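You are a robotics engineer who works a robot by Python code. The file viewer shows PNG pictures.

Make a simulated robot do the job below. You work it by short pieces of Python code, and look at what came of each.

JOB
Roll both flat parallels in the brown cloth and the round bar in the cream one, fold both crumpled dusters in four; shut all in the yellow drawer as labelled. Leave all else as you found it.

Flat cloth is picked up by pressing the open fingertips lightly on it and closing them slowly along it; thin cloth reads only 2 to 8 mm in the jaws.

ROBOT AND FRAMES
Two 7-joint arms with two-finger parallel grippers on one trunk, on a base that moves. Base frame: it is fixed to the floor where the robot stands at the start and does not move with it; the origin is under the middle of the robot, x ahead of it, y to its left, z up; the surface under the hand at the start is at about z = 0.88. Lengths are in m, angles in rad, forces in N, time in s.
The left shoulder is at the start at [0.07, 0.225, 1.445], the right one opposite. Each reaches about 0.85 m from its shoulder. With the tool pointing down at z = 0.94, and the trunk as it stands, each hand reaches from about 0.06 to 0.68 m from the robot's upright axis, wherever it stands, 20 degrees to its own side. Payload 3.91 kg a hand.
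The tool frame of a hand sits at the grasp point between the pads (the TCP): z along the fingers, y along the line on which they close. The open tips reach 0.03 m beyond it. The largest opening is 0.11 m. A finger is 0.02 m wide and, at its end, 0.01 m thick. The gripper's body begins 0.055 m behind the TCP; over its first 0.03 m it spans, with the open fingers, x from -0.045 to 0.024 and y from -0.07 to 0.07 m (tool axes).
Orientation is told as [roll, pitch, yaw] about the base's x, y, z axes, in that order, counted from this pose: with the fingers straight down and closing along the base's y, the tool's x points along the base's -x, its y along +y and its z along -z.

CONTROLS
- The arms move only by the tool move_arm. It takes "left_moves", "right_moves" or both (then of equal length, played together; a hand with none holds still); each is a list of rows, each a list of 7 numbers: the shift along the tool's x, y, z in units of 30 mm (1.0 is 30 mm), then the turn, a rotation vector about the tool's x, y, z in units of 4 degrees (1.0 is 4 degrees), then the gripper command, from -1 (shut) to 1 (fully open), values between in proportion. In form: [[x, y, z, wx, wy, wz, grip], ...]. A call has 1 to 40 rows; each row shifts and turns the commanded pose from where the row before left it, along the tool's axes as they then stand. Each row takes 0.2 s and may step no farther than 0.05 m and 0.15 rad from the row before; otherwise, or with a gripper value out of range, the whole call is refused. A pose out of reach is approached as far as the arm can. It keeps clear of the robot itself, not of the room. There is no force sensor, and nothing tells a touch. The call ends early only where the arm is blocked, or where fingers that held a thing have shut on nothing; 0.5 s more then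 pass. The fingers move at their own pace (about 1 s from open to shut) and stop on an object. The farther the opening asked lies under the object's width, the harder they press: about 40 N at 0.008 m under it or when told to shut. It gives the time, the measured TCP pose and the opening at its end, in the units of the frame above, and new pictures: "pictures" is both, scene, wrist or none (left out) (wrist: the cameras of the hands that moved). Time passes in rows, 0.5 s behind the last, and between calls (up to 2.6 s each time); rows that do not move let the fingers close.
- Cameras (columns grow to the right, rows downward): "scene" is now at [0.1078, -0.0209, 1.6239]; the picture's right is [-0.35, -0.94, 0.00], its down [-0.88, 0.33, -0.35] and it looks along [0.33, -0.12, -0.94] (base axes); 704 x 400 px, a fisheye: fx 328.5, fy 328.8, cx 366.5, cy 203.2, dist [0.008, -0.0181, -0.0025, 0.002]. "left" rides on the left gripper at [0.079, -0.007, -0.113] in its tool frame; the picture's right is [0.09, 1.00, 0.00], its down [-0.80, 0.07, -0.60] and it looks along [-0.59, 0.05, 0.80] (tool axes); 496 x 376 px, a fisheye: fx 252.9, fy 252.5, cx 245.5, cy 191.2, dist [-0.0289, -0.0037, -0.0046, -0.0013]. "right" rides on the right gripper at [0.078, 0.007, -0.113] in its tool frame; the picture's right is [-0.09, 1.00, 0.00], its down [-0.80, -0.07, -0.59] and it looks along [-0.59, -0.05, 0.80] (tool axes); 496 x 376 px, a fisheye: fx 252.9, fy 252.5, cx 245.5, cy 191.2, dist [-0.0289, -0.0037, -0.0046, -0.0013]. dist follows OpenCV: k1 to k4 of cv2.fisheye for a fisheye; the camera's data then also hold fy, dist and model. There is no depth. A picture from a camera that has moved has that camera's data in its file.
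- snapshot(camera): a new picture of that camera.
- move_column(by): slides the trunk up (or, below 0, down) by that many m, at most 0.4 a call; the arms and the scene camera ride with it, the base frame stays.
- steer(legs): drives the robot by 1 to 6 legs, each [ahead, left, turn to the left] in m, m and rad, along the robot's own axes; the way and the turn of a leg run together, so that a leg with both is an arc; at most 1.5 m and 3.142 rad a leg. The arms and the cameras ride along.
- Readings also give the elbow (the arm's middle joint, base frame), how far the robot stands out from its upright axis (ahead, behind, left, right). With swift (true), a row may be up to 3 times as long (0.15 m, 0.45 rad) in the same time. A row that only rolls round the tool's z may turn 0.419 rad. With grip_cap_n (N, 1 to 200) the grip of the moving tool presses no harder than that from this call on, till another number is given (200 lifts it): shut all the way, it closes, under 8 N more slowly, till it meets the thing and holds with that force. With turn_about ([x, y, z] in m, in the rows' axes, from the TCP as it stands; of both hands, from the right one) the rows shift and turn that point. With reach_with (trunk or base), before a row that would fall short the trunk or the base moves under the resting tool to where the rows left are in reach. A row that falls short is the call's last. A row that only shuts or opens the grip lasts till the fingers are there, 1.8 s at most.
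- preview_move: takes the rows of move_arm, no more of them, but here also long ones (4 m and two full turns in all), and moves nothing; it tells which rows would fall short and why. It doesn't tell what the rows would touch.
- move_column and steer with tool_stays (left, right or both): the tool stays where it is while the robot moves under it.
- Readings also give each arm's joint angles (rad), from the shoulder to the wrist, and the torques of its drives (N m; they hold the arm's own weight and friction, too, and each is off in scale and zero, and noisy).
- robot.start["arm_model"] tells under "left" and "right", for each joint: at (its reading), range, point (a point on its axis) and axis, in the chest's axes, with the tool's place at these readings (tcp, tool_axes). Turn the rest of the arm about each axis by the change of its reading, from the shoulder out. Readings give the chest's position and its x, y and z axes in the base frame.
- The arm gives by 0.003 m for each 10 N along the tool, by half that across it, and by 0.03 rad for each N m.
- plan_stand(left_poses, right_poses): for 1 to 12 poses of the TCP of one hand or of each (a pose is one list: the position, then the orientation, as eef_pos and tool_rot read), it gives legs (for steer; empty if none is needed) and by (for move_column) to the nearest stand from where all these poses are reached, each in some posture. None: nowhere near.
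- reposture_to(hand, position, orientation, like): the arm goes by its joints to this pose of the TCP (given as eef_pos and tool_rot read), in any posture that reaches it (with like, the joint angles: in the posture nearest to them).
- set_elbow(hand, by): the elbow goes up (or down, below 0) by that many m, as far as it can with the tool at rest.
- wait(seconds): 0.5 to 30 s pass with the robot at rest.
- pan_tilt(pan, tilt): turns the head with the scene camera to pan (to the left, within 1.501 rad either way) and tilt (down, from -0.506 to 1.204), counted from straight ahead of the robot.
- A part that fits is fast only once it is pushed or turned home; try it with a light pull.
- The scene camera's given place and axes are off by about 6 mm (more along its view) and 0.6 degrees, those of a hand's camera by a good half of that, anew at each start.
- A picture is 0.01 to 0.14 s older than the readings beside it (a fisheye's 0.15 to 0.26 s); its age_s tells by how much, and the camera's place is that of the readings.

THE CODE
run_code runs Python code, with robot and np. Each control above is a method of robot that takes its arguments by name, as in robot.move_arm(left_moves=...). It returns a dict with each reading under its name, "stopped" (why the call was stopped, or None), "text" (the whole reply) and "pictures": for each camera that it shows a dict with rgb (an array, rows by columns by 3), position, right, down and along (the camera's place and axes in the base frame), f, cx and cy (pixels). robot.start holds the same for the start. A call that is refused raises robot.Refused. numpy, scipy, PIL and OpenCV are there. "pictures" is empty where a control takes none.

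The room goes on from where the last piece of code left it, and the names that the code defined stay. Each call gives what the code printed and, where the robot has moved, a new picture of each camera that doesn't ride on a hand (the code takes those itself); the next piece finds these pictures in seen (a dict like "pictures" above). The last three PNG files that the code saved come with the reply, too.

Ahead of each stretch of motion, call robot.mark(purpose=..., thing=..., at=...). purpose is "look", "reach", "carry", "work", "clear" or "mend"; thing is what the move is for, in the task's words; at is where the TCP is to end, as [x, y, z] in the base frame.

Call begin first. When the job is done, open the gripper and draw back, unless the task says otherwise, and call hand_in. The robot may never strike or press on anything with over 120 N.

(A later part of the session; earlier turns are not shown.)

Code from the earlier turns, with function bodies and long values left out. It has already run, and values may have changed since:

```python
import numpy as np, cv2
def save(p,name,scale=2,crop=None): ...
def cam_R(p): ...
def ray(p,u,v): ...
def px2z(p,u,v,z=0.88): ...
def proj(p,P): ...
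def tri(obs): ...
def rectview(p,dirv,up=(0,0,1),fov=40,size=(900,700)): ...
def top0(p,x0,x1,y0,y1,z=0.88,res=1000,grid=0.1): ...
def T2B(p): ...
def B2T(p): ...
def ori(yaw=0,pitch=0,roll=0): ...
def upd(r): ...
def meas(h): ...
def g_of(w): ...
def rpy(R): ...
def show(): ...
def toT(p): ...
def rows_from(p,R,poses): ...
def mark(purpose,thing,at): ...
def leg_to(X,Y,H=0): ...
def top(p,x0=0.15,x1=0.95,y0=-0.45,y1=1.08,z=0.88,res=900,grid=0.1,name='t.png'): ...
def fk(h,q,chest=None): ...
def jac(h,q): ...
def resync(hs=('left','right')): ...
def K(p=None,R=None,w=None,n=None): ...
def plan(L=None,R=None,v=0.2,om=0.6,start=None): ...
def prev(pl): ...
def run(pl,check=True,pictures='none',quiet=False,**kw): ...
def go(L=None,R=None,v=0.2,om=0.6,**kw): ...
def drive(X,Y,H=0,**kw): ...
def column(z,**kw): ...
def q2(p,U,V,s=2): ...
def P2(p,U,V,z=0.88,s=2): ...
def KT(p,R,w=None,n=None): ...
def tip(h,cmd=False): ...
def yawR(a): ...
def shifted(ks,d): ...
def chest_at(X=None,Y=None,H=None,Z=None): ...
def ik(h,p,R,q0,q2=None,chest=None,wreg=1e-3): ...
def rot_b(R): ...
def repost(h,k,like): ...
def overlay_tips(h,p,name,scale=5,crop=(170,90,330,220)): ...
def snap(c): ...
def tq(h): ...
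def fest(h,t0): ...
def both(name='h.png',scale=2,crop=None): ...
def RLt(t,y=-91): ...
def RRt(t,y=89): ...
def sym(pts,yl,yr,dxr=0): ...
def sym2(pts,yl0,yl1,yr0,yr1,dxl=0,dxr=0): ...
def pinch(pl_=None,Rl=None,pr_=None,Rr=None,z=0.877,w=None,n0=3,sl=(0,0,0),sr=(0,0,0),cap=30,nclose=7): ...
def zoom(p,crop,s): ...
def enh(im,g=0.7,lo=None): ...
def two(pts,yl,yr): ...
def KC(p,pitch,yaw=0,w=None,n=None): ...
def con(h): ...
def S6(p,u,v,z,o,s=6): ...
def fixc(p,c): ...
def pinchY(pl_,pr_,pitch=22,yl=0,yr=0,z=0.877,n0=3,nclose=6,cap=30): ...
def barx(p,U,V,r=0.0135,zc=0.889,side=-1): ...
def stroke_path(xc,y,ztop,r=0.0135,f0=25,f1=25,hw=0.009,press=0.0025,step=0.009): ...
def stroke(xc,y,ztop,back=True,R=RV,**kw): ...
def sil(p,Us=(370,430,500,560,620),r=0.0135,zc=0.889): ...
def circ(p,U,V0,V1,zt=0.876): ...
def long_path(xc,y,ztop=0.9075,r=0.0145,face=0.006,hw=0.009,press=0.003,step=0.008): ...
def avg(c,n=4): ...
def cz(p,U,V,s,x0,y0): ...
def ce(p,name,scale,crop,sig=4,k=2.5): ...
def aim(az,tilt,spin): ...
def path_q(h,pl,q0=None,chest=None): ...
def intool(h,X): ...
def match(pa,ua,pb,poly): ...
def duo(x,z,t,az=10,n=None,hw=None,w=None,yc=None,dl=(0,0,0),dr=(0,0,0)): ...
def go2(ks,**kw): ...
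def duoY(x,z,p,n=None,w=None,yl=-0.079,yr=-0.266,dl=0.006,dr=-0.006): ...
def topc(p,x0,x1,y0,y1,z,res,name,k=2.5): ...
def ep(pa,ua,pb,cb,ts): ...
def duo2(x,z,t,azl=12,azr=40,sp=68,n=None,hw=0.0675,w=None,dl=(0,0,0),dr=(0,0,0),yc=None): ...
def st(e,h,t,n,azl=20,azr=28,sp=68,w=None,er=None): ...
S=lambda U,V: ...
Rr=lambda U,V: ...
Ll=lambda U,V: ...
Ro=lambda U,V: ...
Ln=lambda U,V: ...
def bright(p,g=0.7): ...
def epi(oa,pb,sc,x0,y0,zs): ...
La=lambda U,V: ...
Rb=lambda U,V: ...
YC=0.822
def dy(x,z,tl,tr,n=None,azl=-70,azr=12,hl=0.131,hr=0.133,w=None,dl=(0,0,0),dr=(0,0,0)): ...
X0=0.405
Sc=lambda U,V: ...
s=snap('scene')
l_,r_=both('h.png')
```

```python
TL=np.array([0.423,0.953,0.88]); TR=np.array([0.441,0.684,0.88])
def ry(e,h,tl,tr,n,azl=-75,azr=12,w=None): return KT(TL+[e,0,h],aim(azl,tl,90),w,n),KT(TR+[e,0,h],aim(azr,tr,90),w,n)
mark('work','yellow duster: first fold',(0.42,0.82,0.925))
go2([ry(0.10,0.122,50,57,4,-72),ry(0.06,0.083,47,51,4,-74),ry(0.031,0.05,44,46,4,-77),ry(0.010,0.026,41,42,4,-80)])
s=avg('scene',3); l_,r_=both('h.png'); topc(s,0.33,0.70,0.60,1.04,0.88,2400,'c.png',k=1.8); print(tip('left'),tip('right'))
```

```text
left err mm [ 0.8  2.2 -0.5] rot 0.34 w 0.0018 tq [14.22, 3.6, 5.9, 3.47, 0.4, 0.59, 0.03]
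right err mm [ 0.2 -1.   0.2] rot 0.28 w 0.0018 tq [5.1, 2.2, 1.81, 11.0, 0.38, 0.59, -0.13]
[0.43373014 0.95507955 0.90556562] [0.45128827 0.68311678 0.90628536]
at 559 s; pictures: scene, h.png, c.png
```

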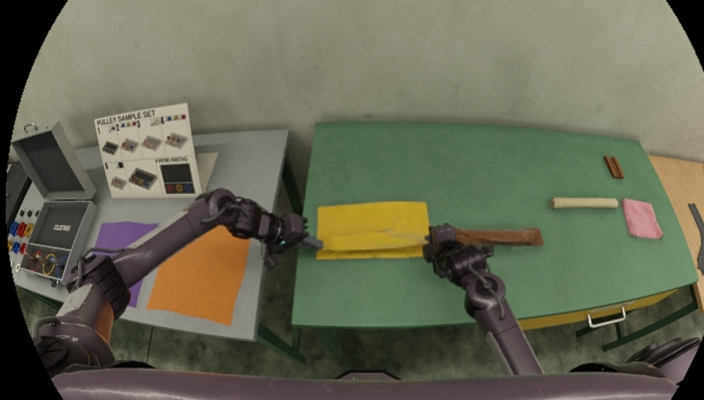

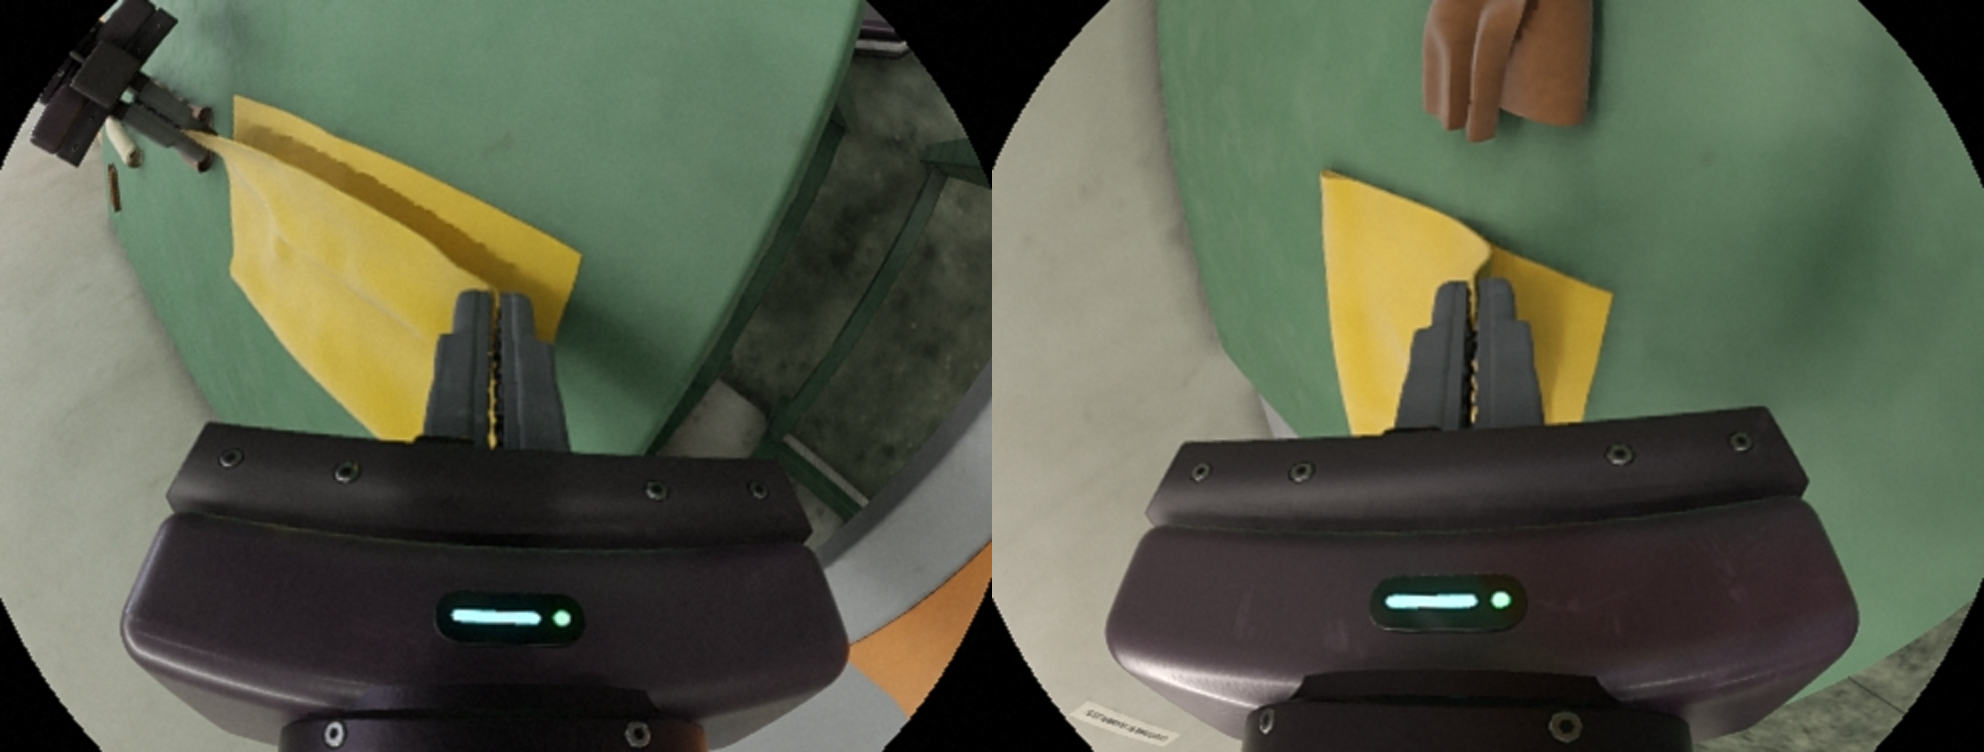

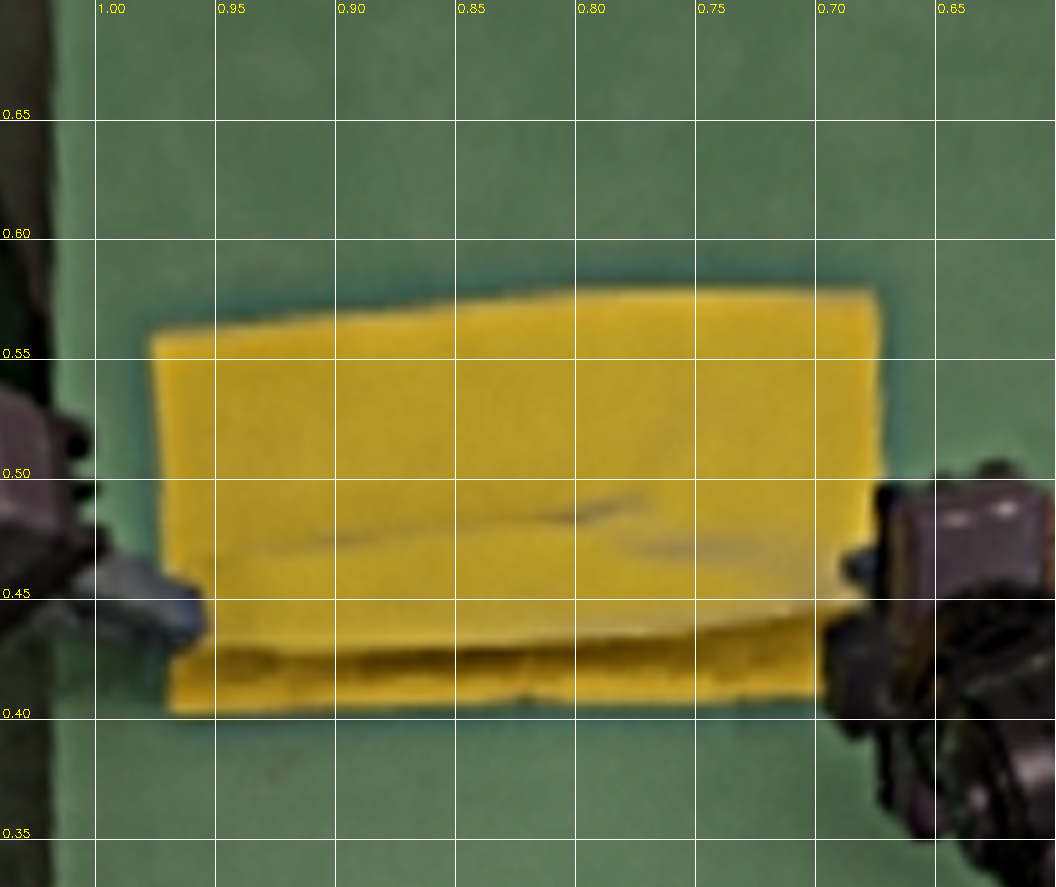

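```python
print('BR',P2(r_,1613-992,294,0.878),P2(l_,234,96,0.878),tri([q2(r_,1613-992,294),q2(l_,234,96)]))
print('foldR',P2(r_,1322-992,173,0.883),tri([q2(r_,1322-992,173),q2(l_,231,273)]))
print('BL',P2(l_,581,256,0.878))
r_=avg('right',3); ce(r_,'a.png',7,(155,75,320,200),k=1.8)
```

```text
BR [0.4188 0.6735 0.878 ] [0.4168 0.6759 0.878 ] (array([0.4181112 , 0.67364444, 0.87742904]), [array([1.3, 0.3]), array([-0.3,  0.6])])
foldR [0.5753 0.678  0.883 ] (array([0.56935975, 0.67572145, 0.88426614]), [array([ 2. , -0.3]), array([-0.8,  0.9])])
BL [0.4105 0.9645 0.878 ]
at 559 s; pictures: a.png
```

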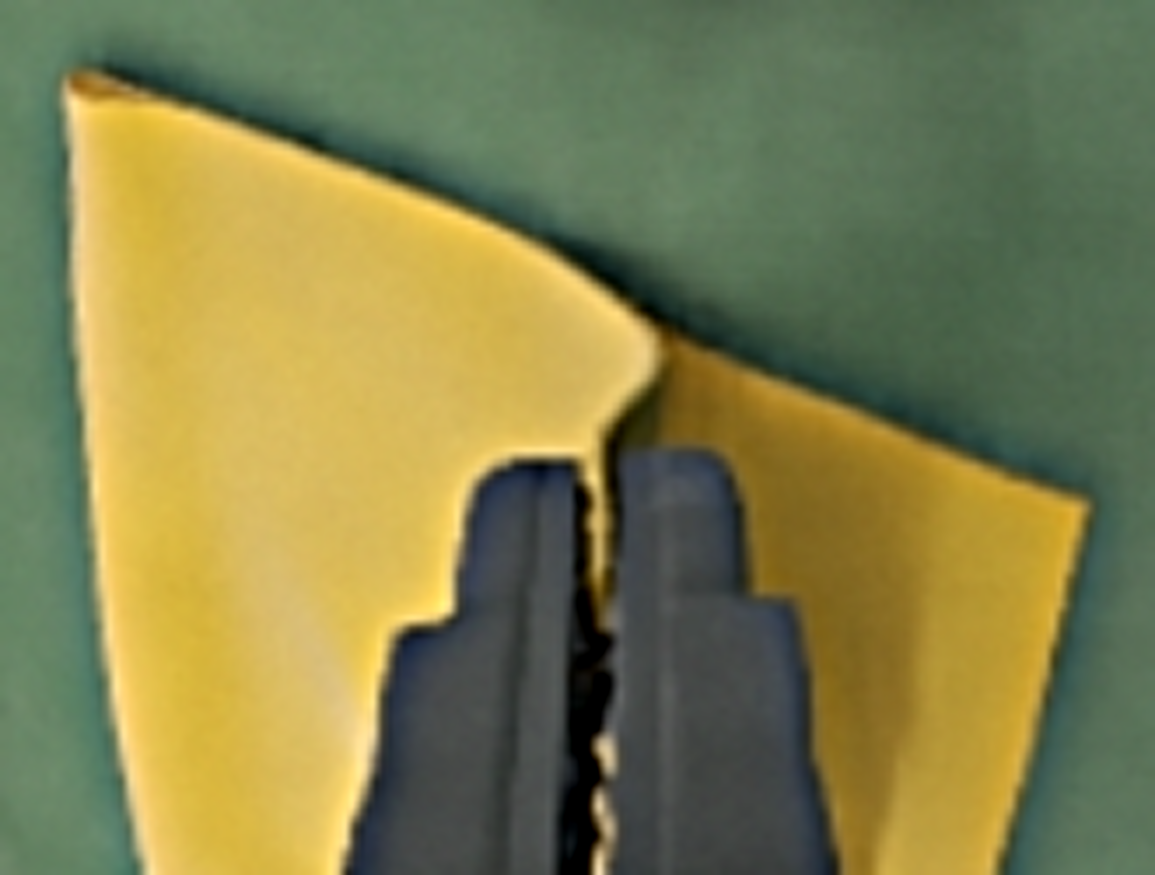

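```python
RL1=aim(-80,40,90); RR1=aim(12,40,90)
pL=np.array([0.428,0.954,0.898]); pR=np.array([0.440,0.684,0.898])
mark('clear','yellow duster: let go after the first fold',(0.42,0.82,0.98))
L=[KT(pL,RL1,n=3),K(w=0.018,n=3),KT(pL+[-0.004,0.028,0.014],RL1,n=3),KT(pL+[-0.005,0.05,0.08],aim(-70,38,75),n=3)]
R=[KT(pR,RR1,n=3),K(w=0.018,n=3),KT(pR+[-0.03,-0.006,0.014],RR1,n=3),KT(pR+[-0.02,-0.008,0.08],aim(10,28,90),n=3)]
go(L,R)
s=avg('scene',3); l_,r_=both('h.png'); topc(s,0.33,0.70,0.60,1.04,0.88,2400,'c.png',k=1.8); show()
```

```text
left err mm [ 1.3  2.2 -0.8] rot 0.18 w 0.0177 tq [12.48, 4.63, 6.89, 3.25, 0.8, 0.59, 0.02]
right err mm [ 0.4 -1.3  0.8] rot 0.39 w 0.0177 tq [5.66, 0.35, 0.92, 10.63, 0.15, 0.35, -0.18]
left [0.418  1.0235 1.0008] rpy [-37.  -9.   8.] w 0.0177 q [0.661, 0.988, -1.11, 1.609, -0.785, 0.042, 1.984] elb [0.12 1.31 1.31]
right [0.4065 0.6723 1.0053] rpy [-27.8   0.3 100.2] w 0.0177 q [-0.197, 0.138, -0.131, 1.923, -0.281, -1.203, -1.276] elb [-0.03  0.58  1.15]
t 562.6 robot [-0.064  0.844] -0.002 chest z 1.4436 stopped None
at 563 s; pictures: scene, h.png, c.png
```

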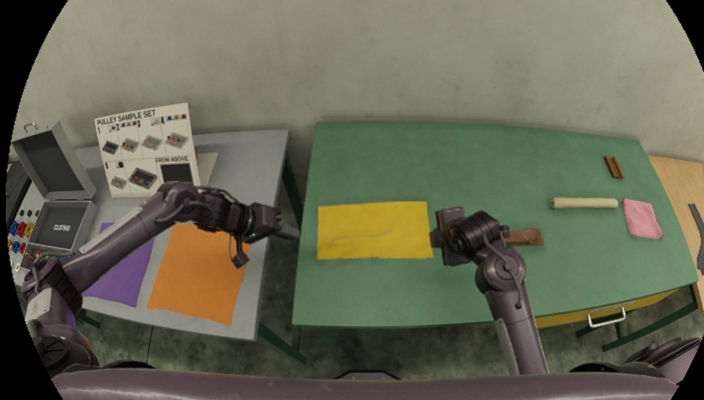

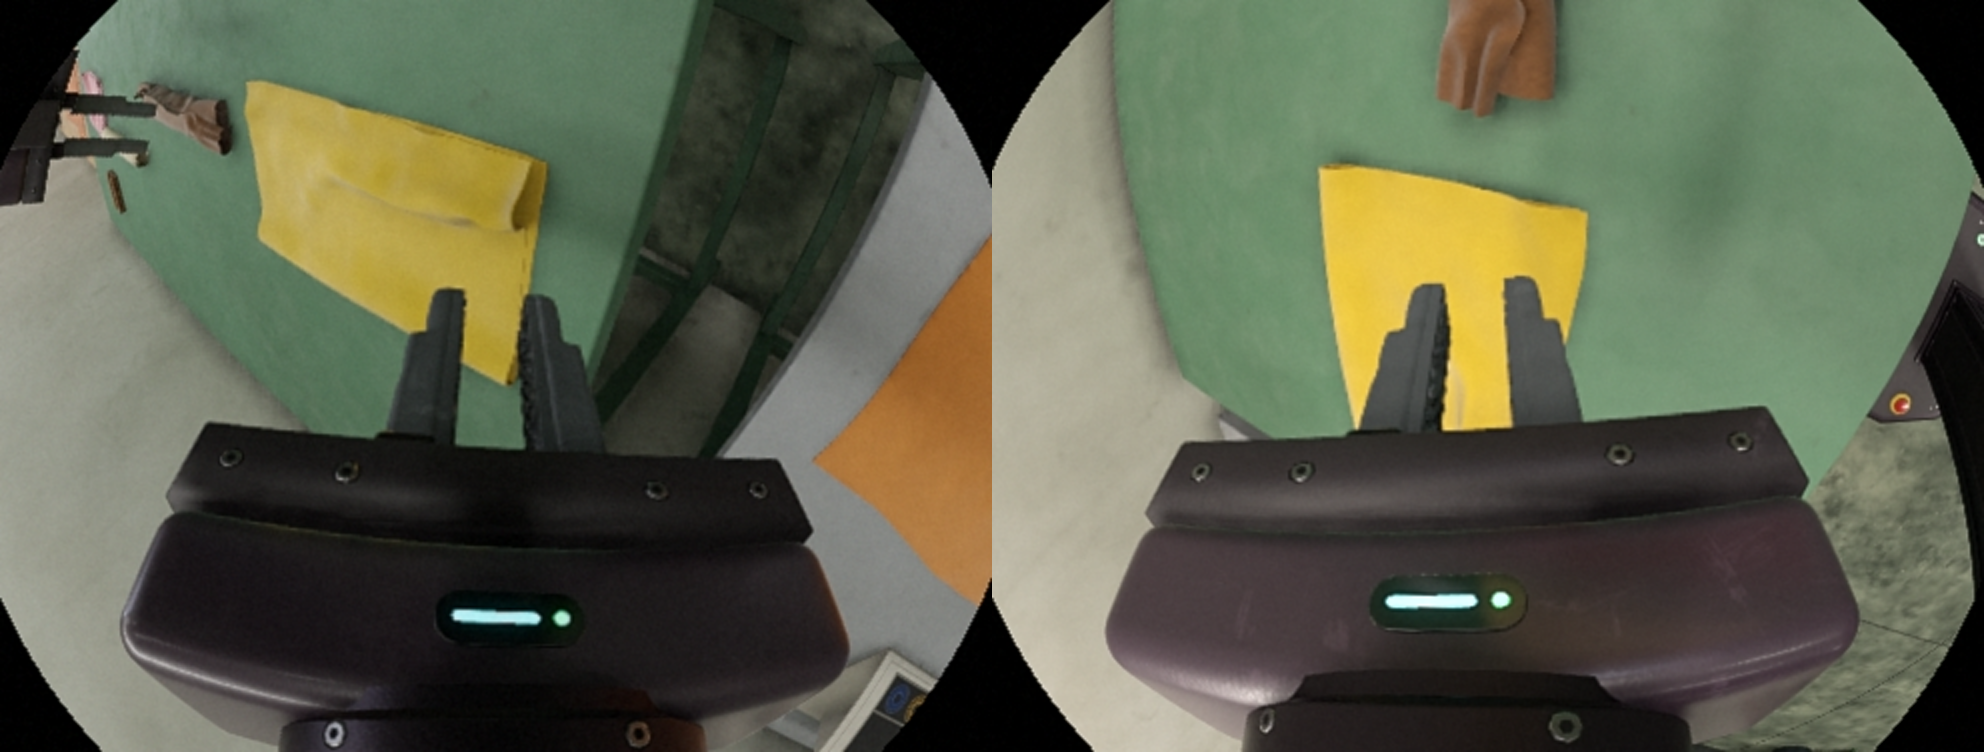

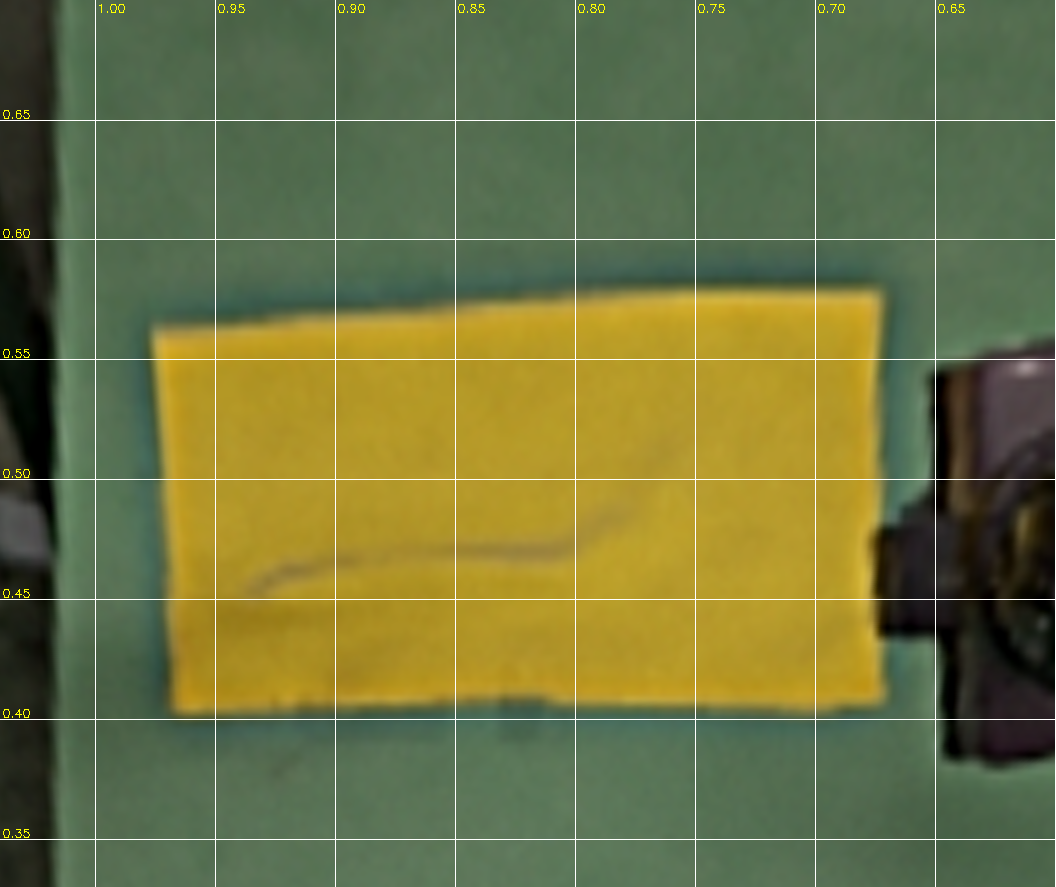

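```python
mark('reach','yellow duster: fold corner for the second fold',(0.567,0.688,0.91))
drive(0.005,0.82)
RP=RRt(0,90)
L=[KT((0.47,0.97,1.04),aim(-55,50,45),n=5),KT((0.43,0.95,1.10),aim(-35,72,0),0.04,n=6)]
R=[KT((0.53,0.675,0.955),aim(5,10,90),0.026,n=5),KT((0.567,0.688,0.915),RP,n=6)]
pl=plan(L,R); print(len(pl['left']),prev(pl))
r=run(pl)
l_,r_=both('h.png'); r_=avg('right',3); ce(r_,'a.png',7,(165,60,325,200),k=1.8); show()
```

```text
stopped None
12 every row is in reach
left err mm [-1.6 -0.2 -0.4] rot 0.19 w 0.0395 tq [6.05, 6.36, 3.78, 5.8, 1.35, 0.63, 0.02]
right err mm [-1.2  0.3  0.4] rot 0.2 w 0.0257 tq [11.56, -1.71, -0.03, 10.71, 0.06, 0.02, -0.1]
left [0.405  0.9662 1.1089] rpy [  0.1 -71.9 -35. ] w 0.0395 q [0.14, 1.306, -1.239, 2.225, 0.545, -0.129, 0.747] elb [0.09 1.33 1.35]
right [0.5658 0.6883 0.9454] rpy [ 0.1  0.  89.8] w 0.0257 q [0.41, -0.058, -0.161, 1.103, -0.197, -1.513, -1.201] elb [0.21 0.61 1.18]
t 567.7 robot [0.002 0.82 ] 0.003 chest z 1.4436 stopped None
at 568 s; pictures: scene, h.png, a.png
```

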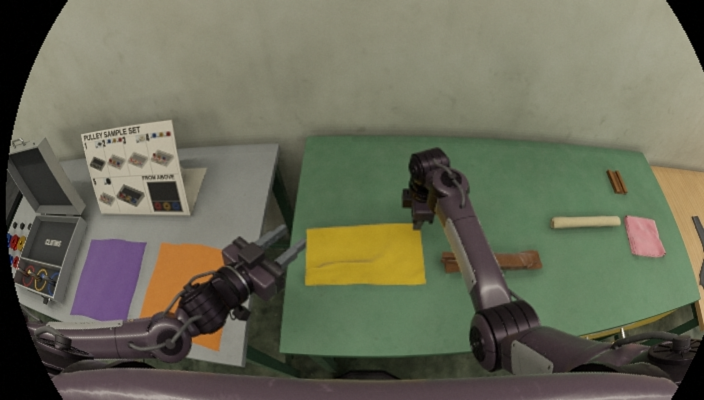

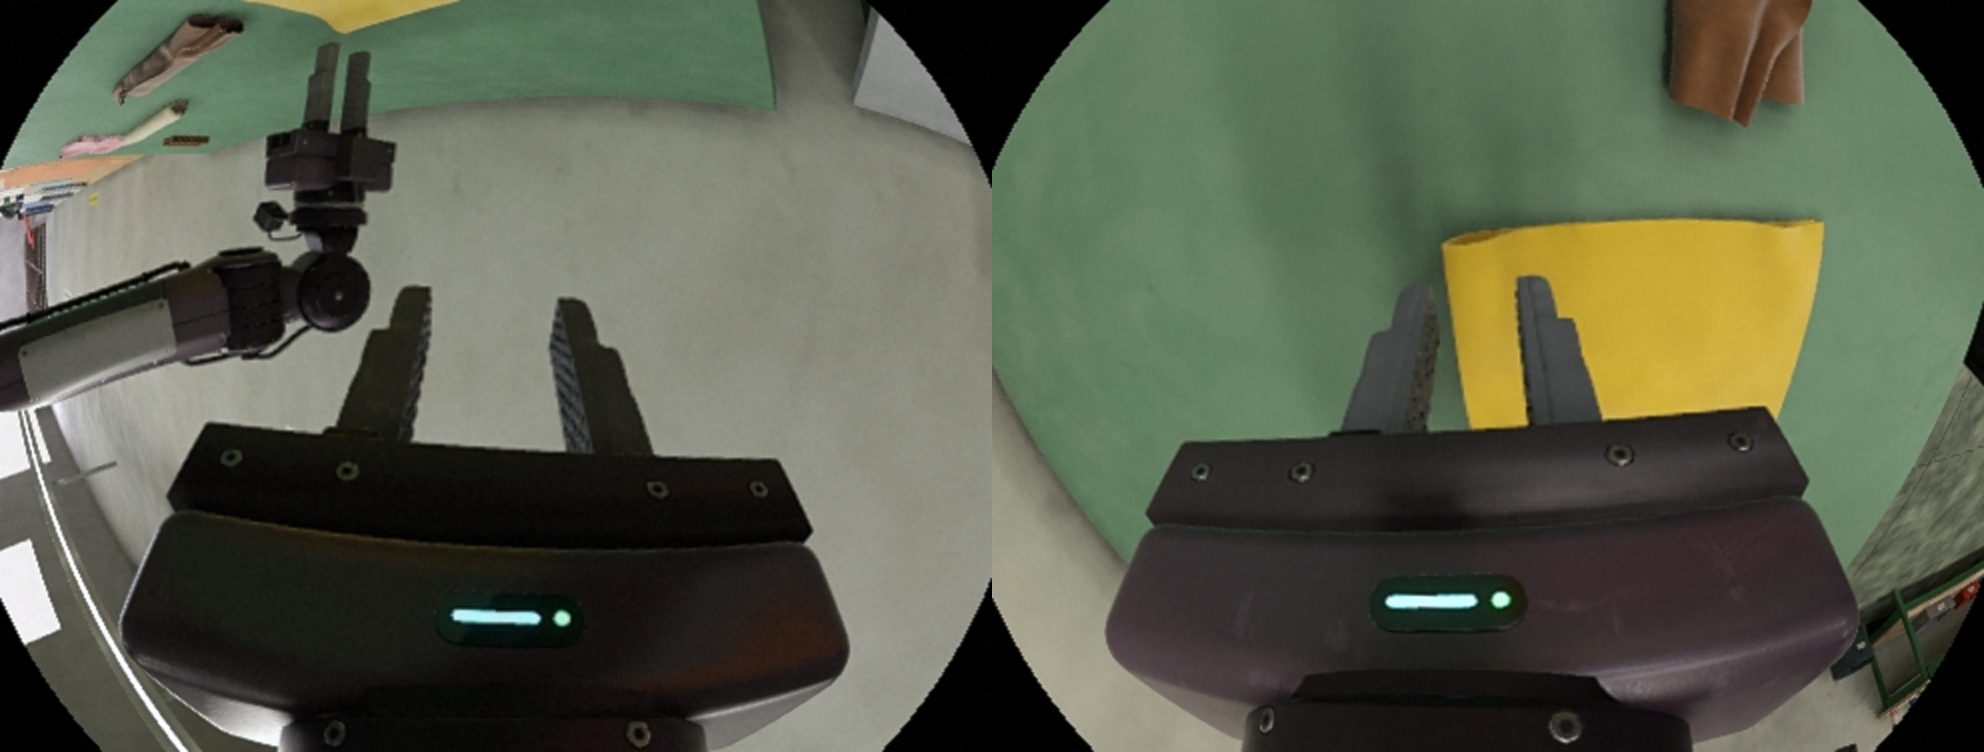

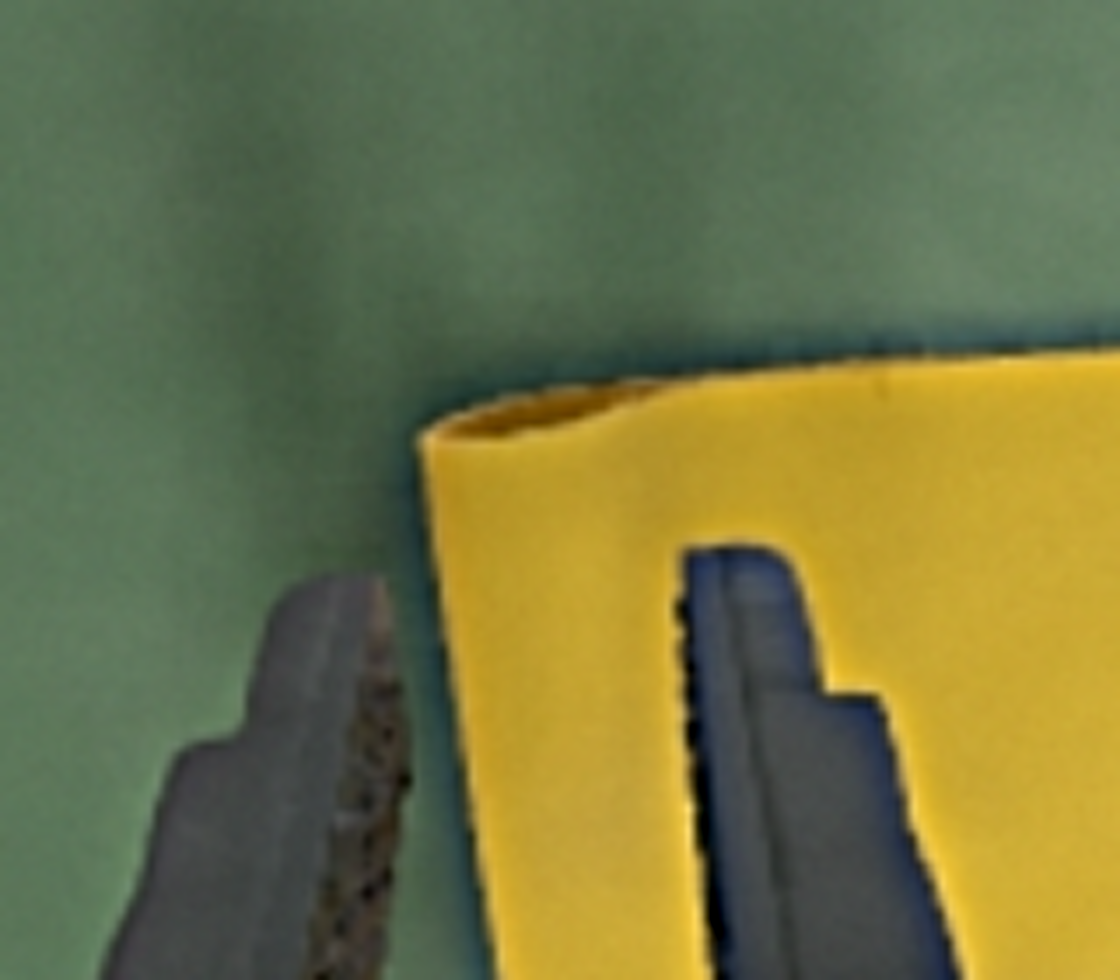

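```python
F=px2z(*cz(r_,420,438,7,165,60),0.883); print(F, px2z(*cz(r_,490,950,7,165,60),0.883), P2(r_,1823-992,222,0.88))
cx=F[0]-0.0085; cy=F[1]+0.0115
a=np.array([cx,cy,0.8785])
go(None,[KT(a+[0,0,0.012],RP,0.023,2),KT(a,RP,n=2),K(n=1),KT(a+[-0.005,0,0],RP,0.0,n=6),K(n=1),KT(a+[-0.008,0.003,0.04],RP,n=3)],grip_cap_n=30)
l_,r_=both('h.png'); ce(r_,'a.png',7,(165,60,325,200),k=1.8)
```

```text
[0.57777426 0.67849802 0.883     ] [0.57773035 0.74743703 0.883     ] [0.4127 0.6729 0.88  ]
right err mm [-1.2  1.4  0.4] rot 0.39 w 0.0021 tq [11.6, -2.7, 0.46, 11.19, 0.01, -0.04, -0.13]
at 572 s; pictures: scene, h.png, a.png
```

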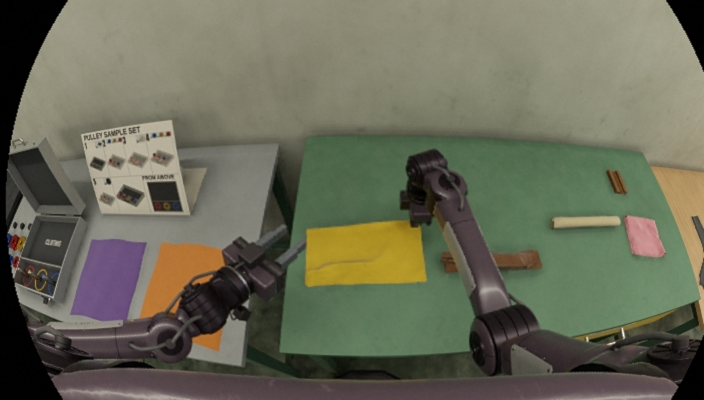

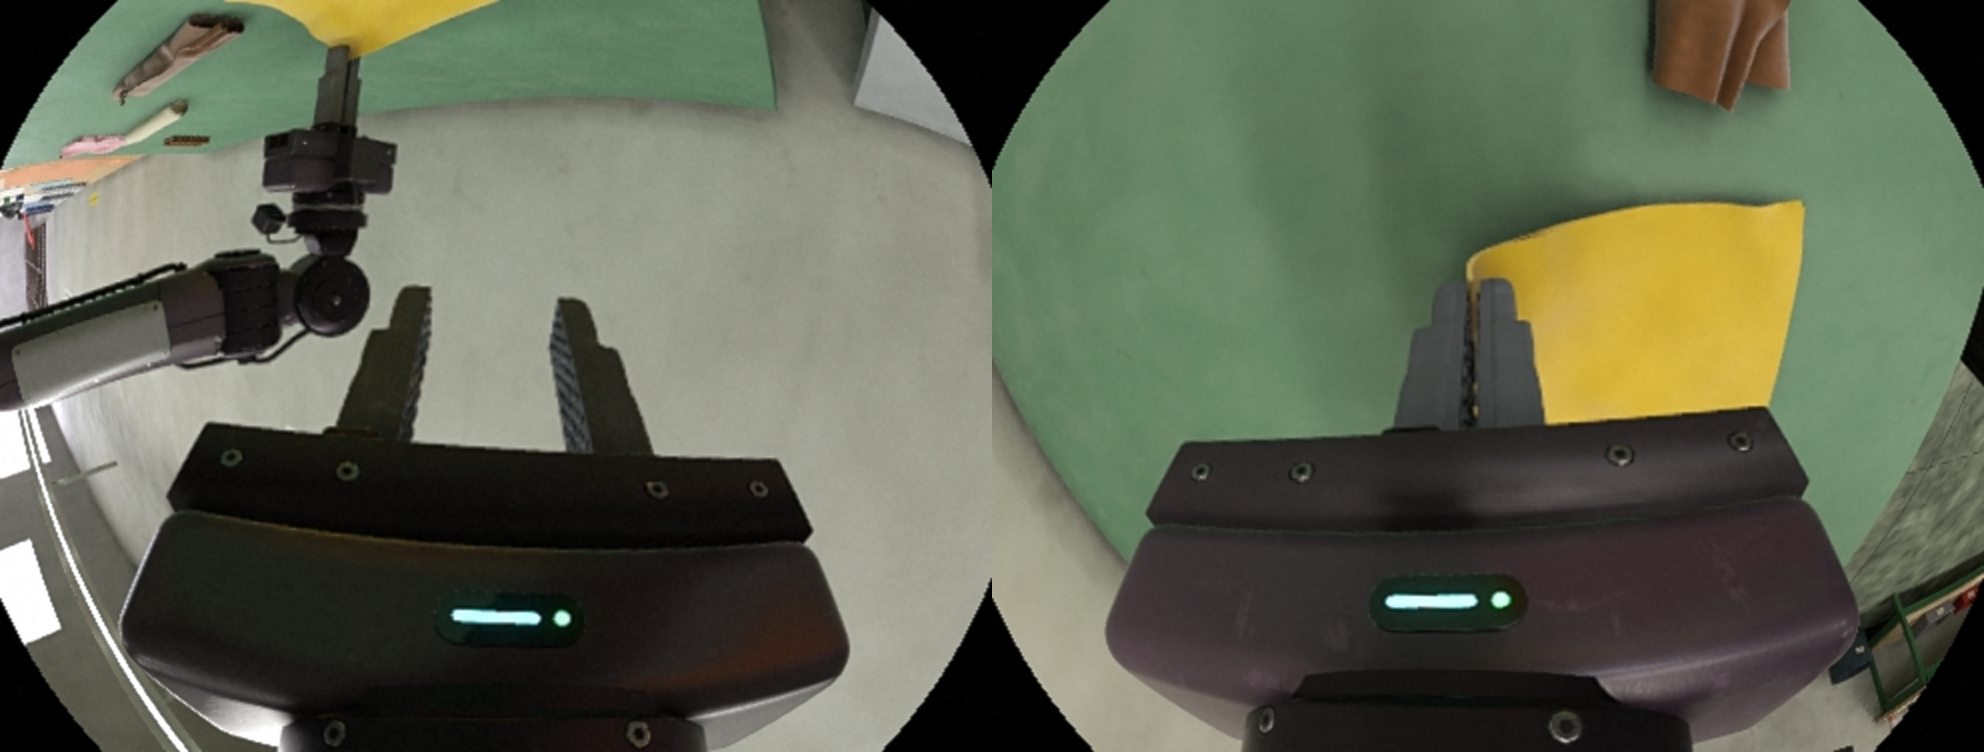

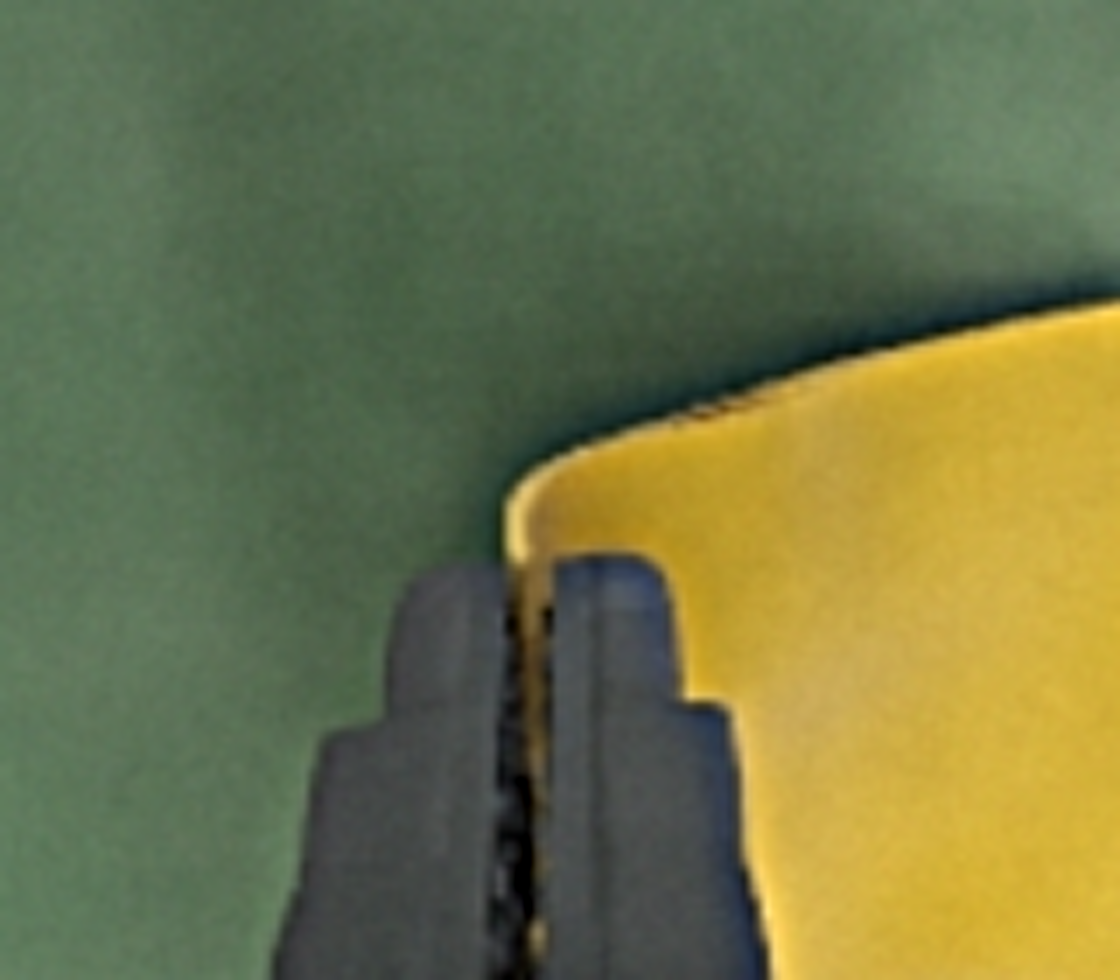

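```python
mark('work','yellow duster: lift for the second fold',(0.52,0.76,1.28))
R=[KT((0.545,0.725,1.02),aim(25,22,55),n=5),KT((0.535,0.765,1.16),aim(45,38,0),n=7),KT((0.53,0.78,1.255),aim(66,48,-85),n=9),K(n=1)]
L=[K(n=5),KT((0.425,0.92,1.11),aim(-32,75,0),n=7),KT((0.42,0.885,1.12),aim(-28,78,0),n=9),K(n=1)]
pl=plan(L,R); print(len(pl['left']),prev(pl))
```

```text
25 every row is in reach
at 572 s; pictures: scene
```

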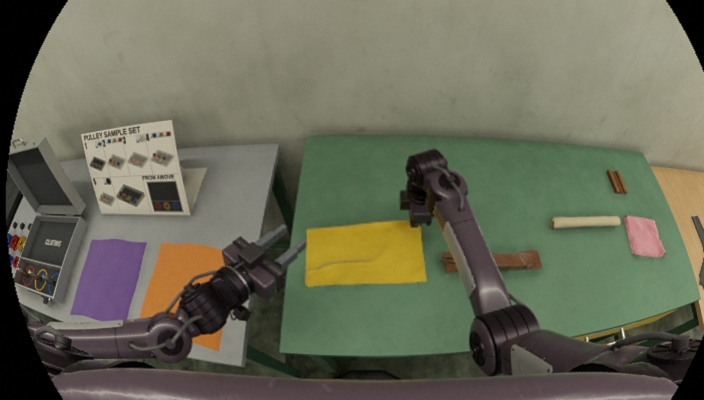

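```python
L=[K(n=5),KT((0.41,0.95,1.11),aim(-35,75,0),n=7),KT((0.40,0.94,1.12),aim(-35,78,0),n=9),K(n=1)]
go(L,R); show()
s=snap('scene'); l_,r_=both('h.png'); ce(bright(s),'c.png',5,(300,110,460,290),k=1.8)
```

```text
left err mm [-1.5 -0.7 -0. ] rot 0.39 w 0.0395 tq [4.85, 6.32, 2.98, 6.38, 1.2, 0.77, 0.08]
right err mm [-1.5 -0.1  0.2] rot 0.16 w 0.0023 tq [11.86, 3.25, 9.24, 2.41, 1.35, 0.3, -0.1]
left [0.3744 0.9561 1.1262] rpy [  0.2 -78.3 -35. ] w 0.0395 q [0.047, 1.3, -1.288, 2.269, 0.717, -0.012, 0.634] elb [0.09 1.33 1.35]
right [0.5194 0.7595 1.2753] rpy [ 48.   -3.8 -20.7] w 0.0023 q [0.937, 0.782, -0.714, 1.936, -1.234, -0.101, 2.768] elb [0.26 0.39 1.32]
t 580.2 robot [0.002 0.82 ] 0.003 chest z 1.4439 stopped None
at 581 s; pictures: scene, h.png, c.png
```

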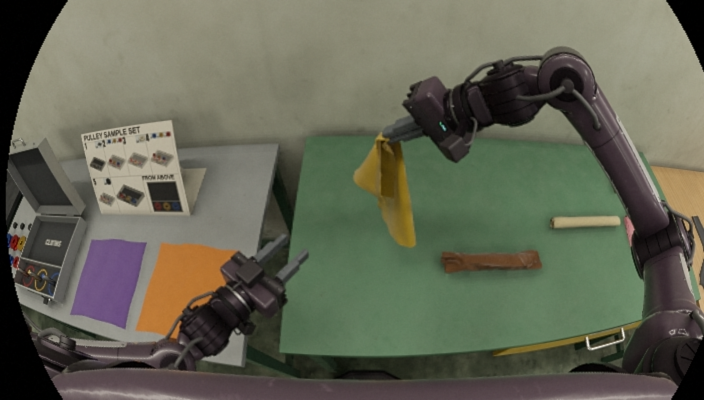

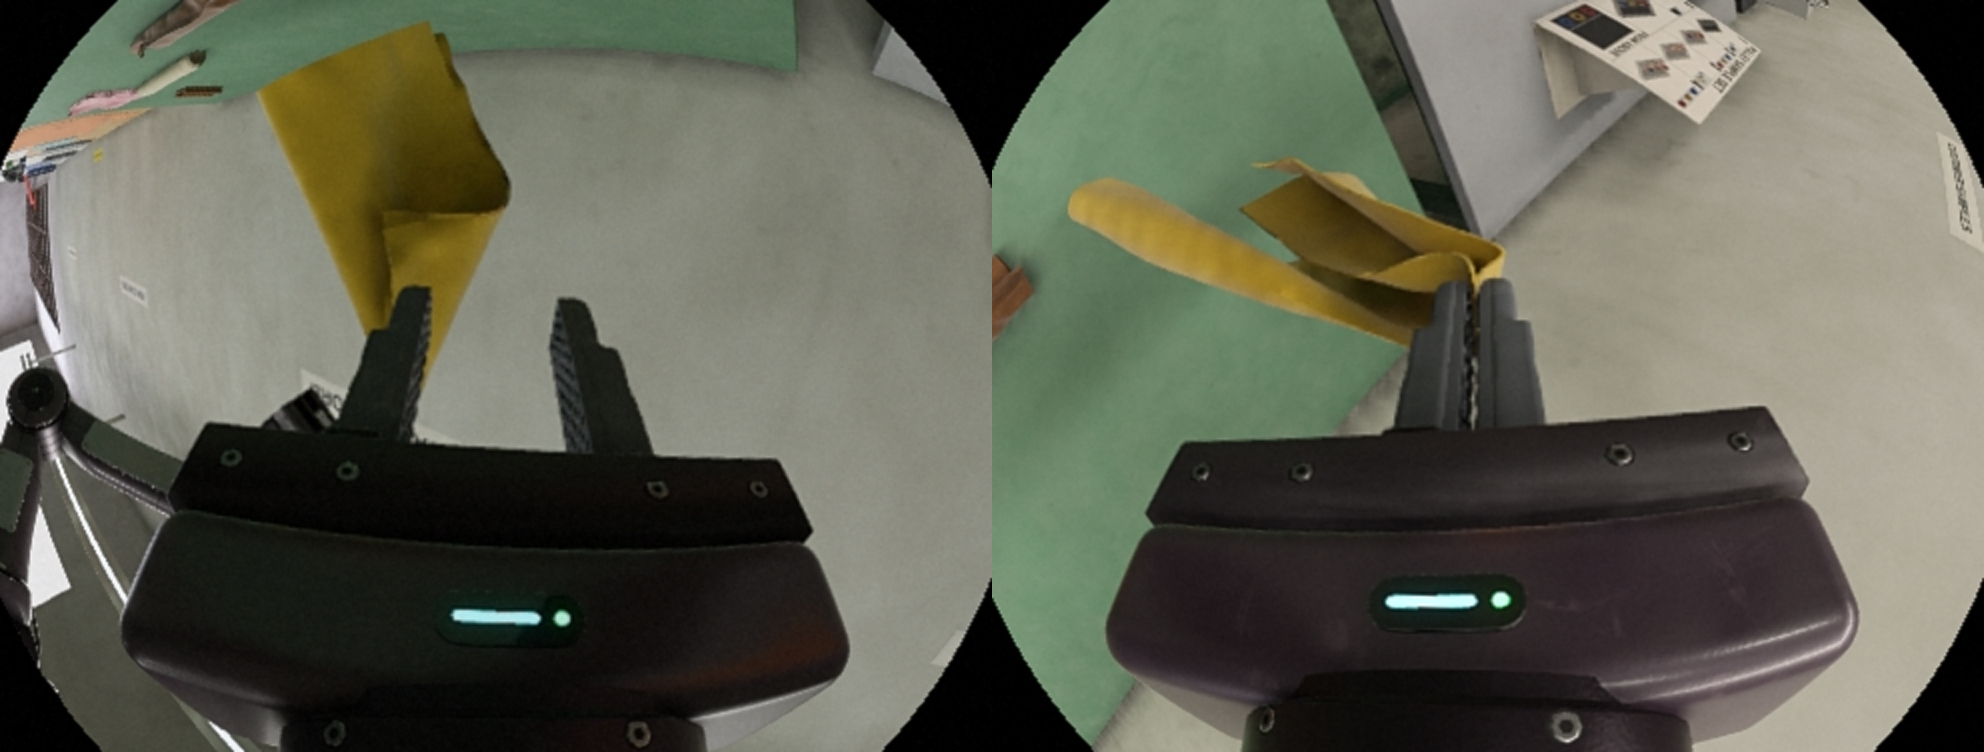

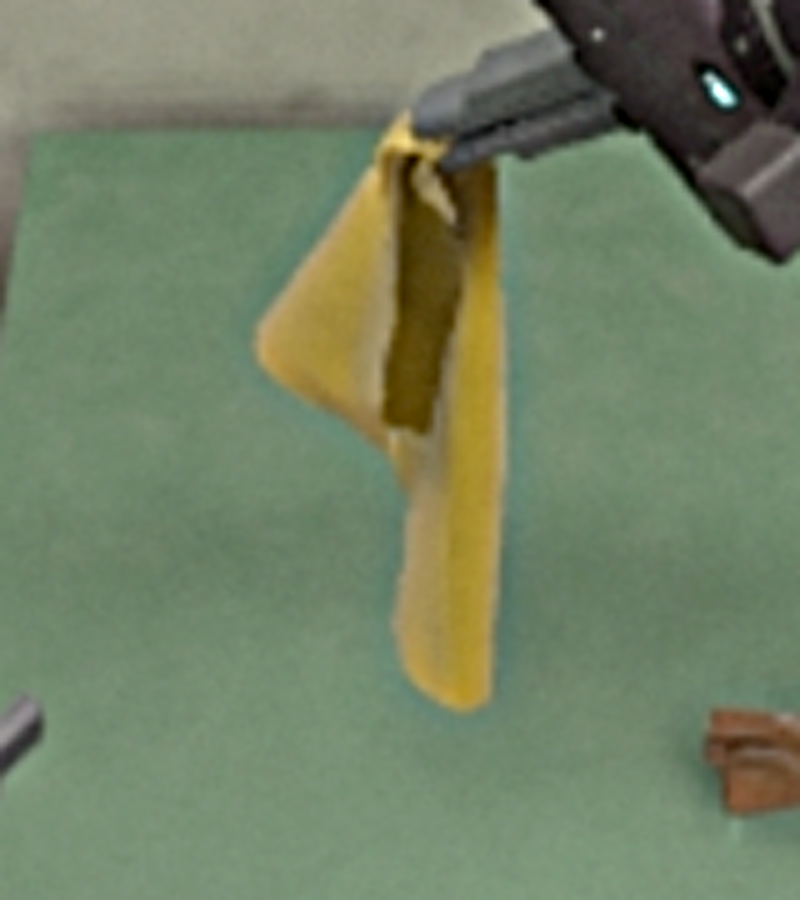

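```python
l_=avg('left',3); r_=avg('right',3); s=avg('scene',3)
ce(bright(l_),'a.png',8,(120,0,270,170),k=2.2); ce(bright(r_,0.85),'b.png',7,(100,65,270,185),k=2); ce(bright(s),'c.png',11,(345,125,425,215),k=2)
```

```text
at 583 s; pictures: a.png, b.png, c.png
```

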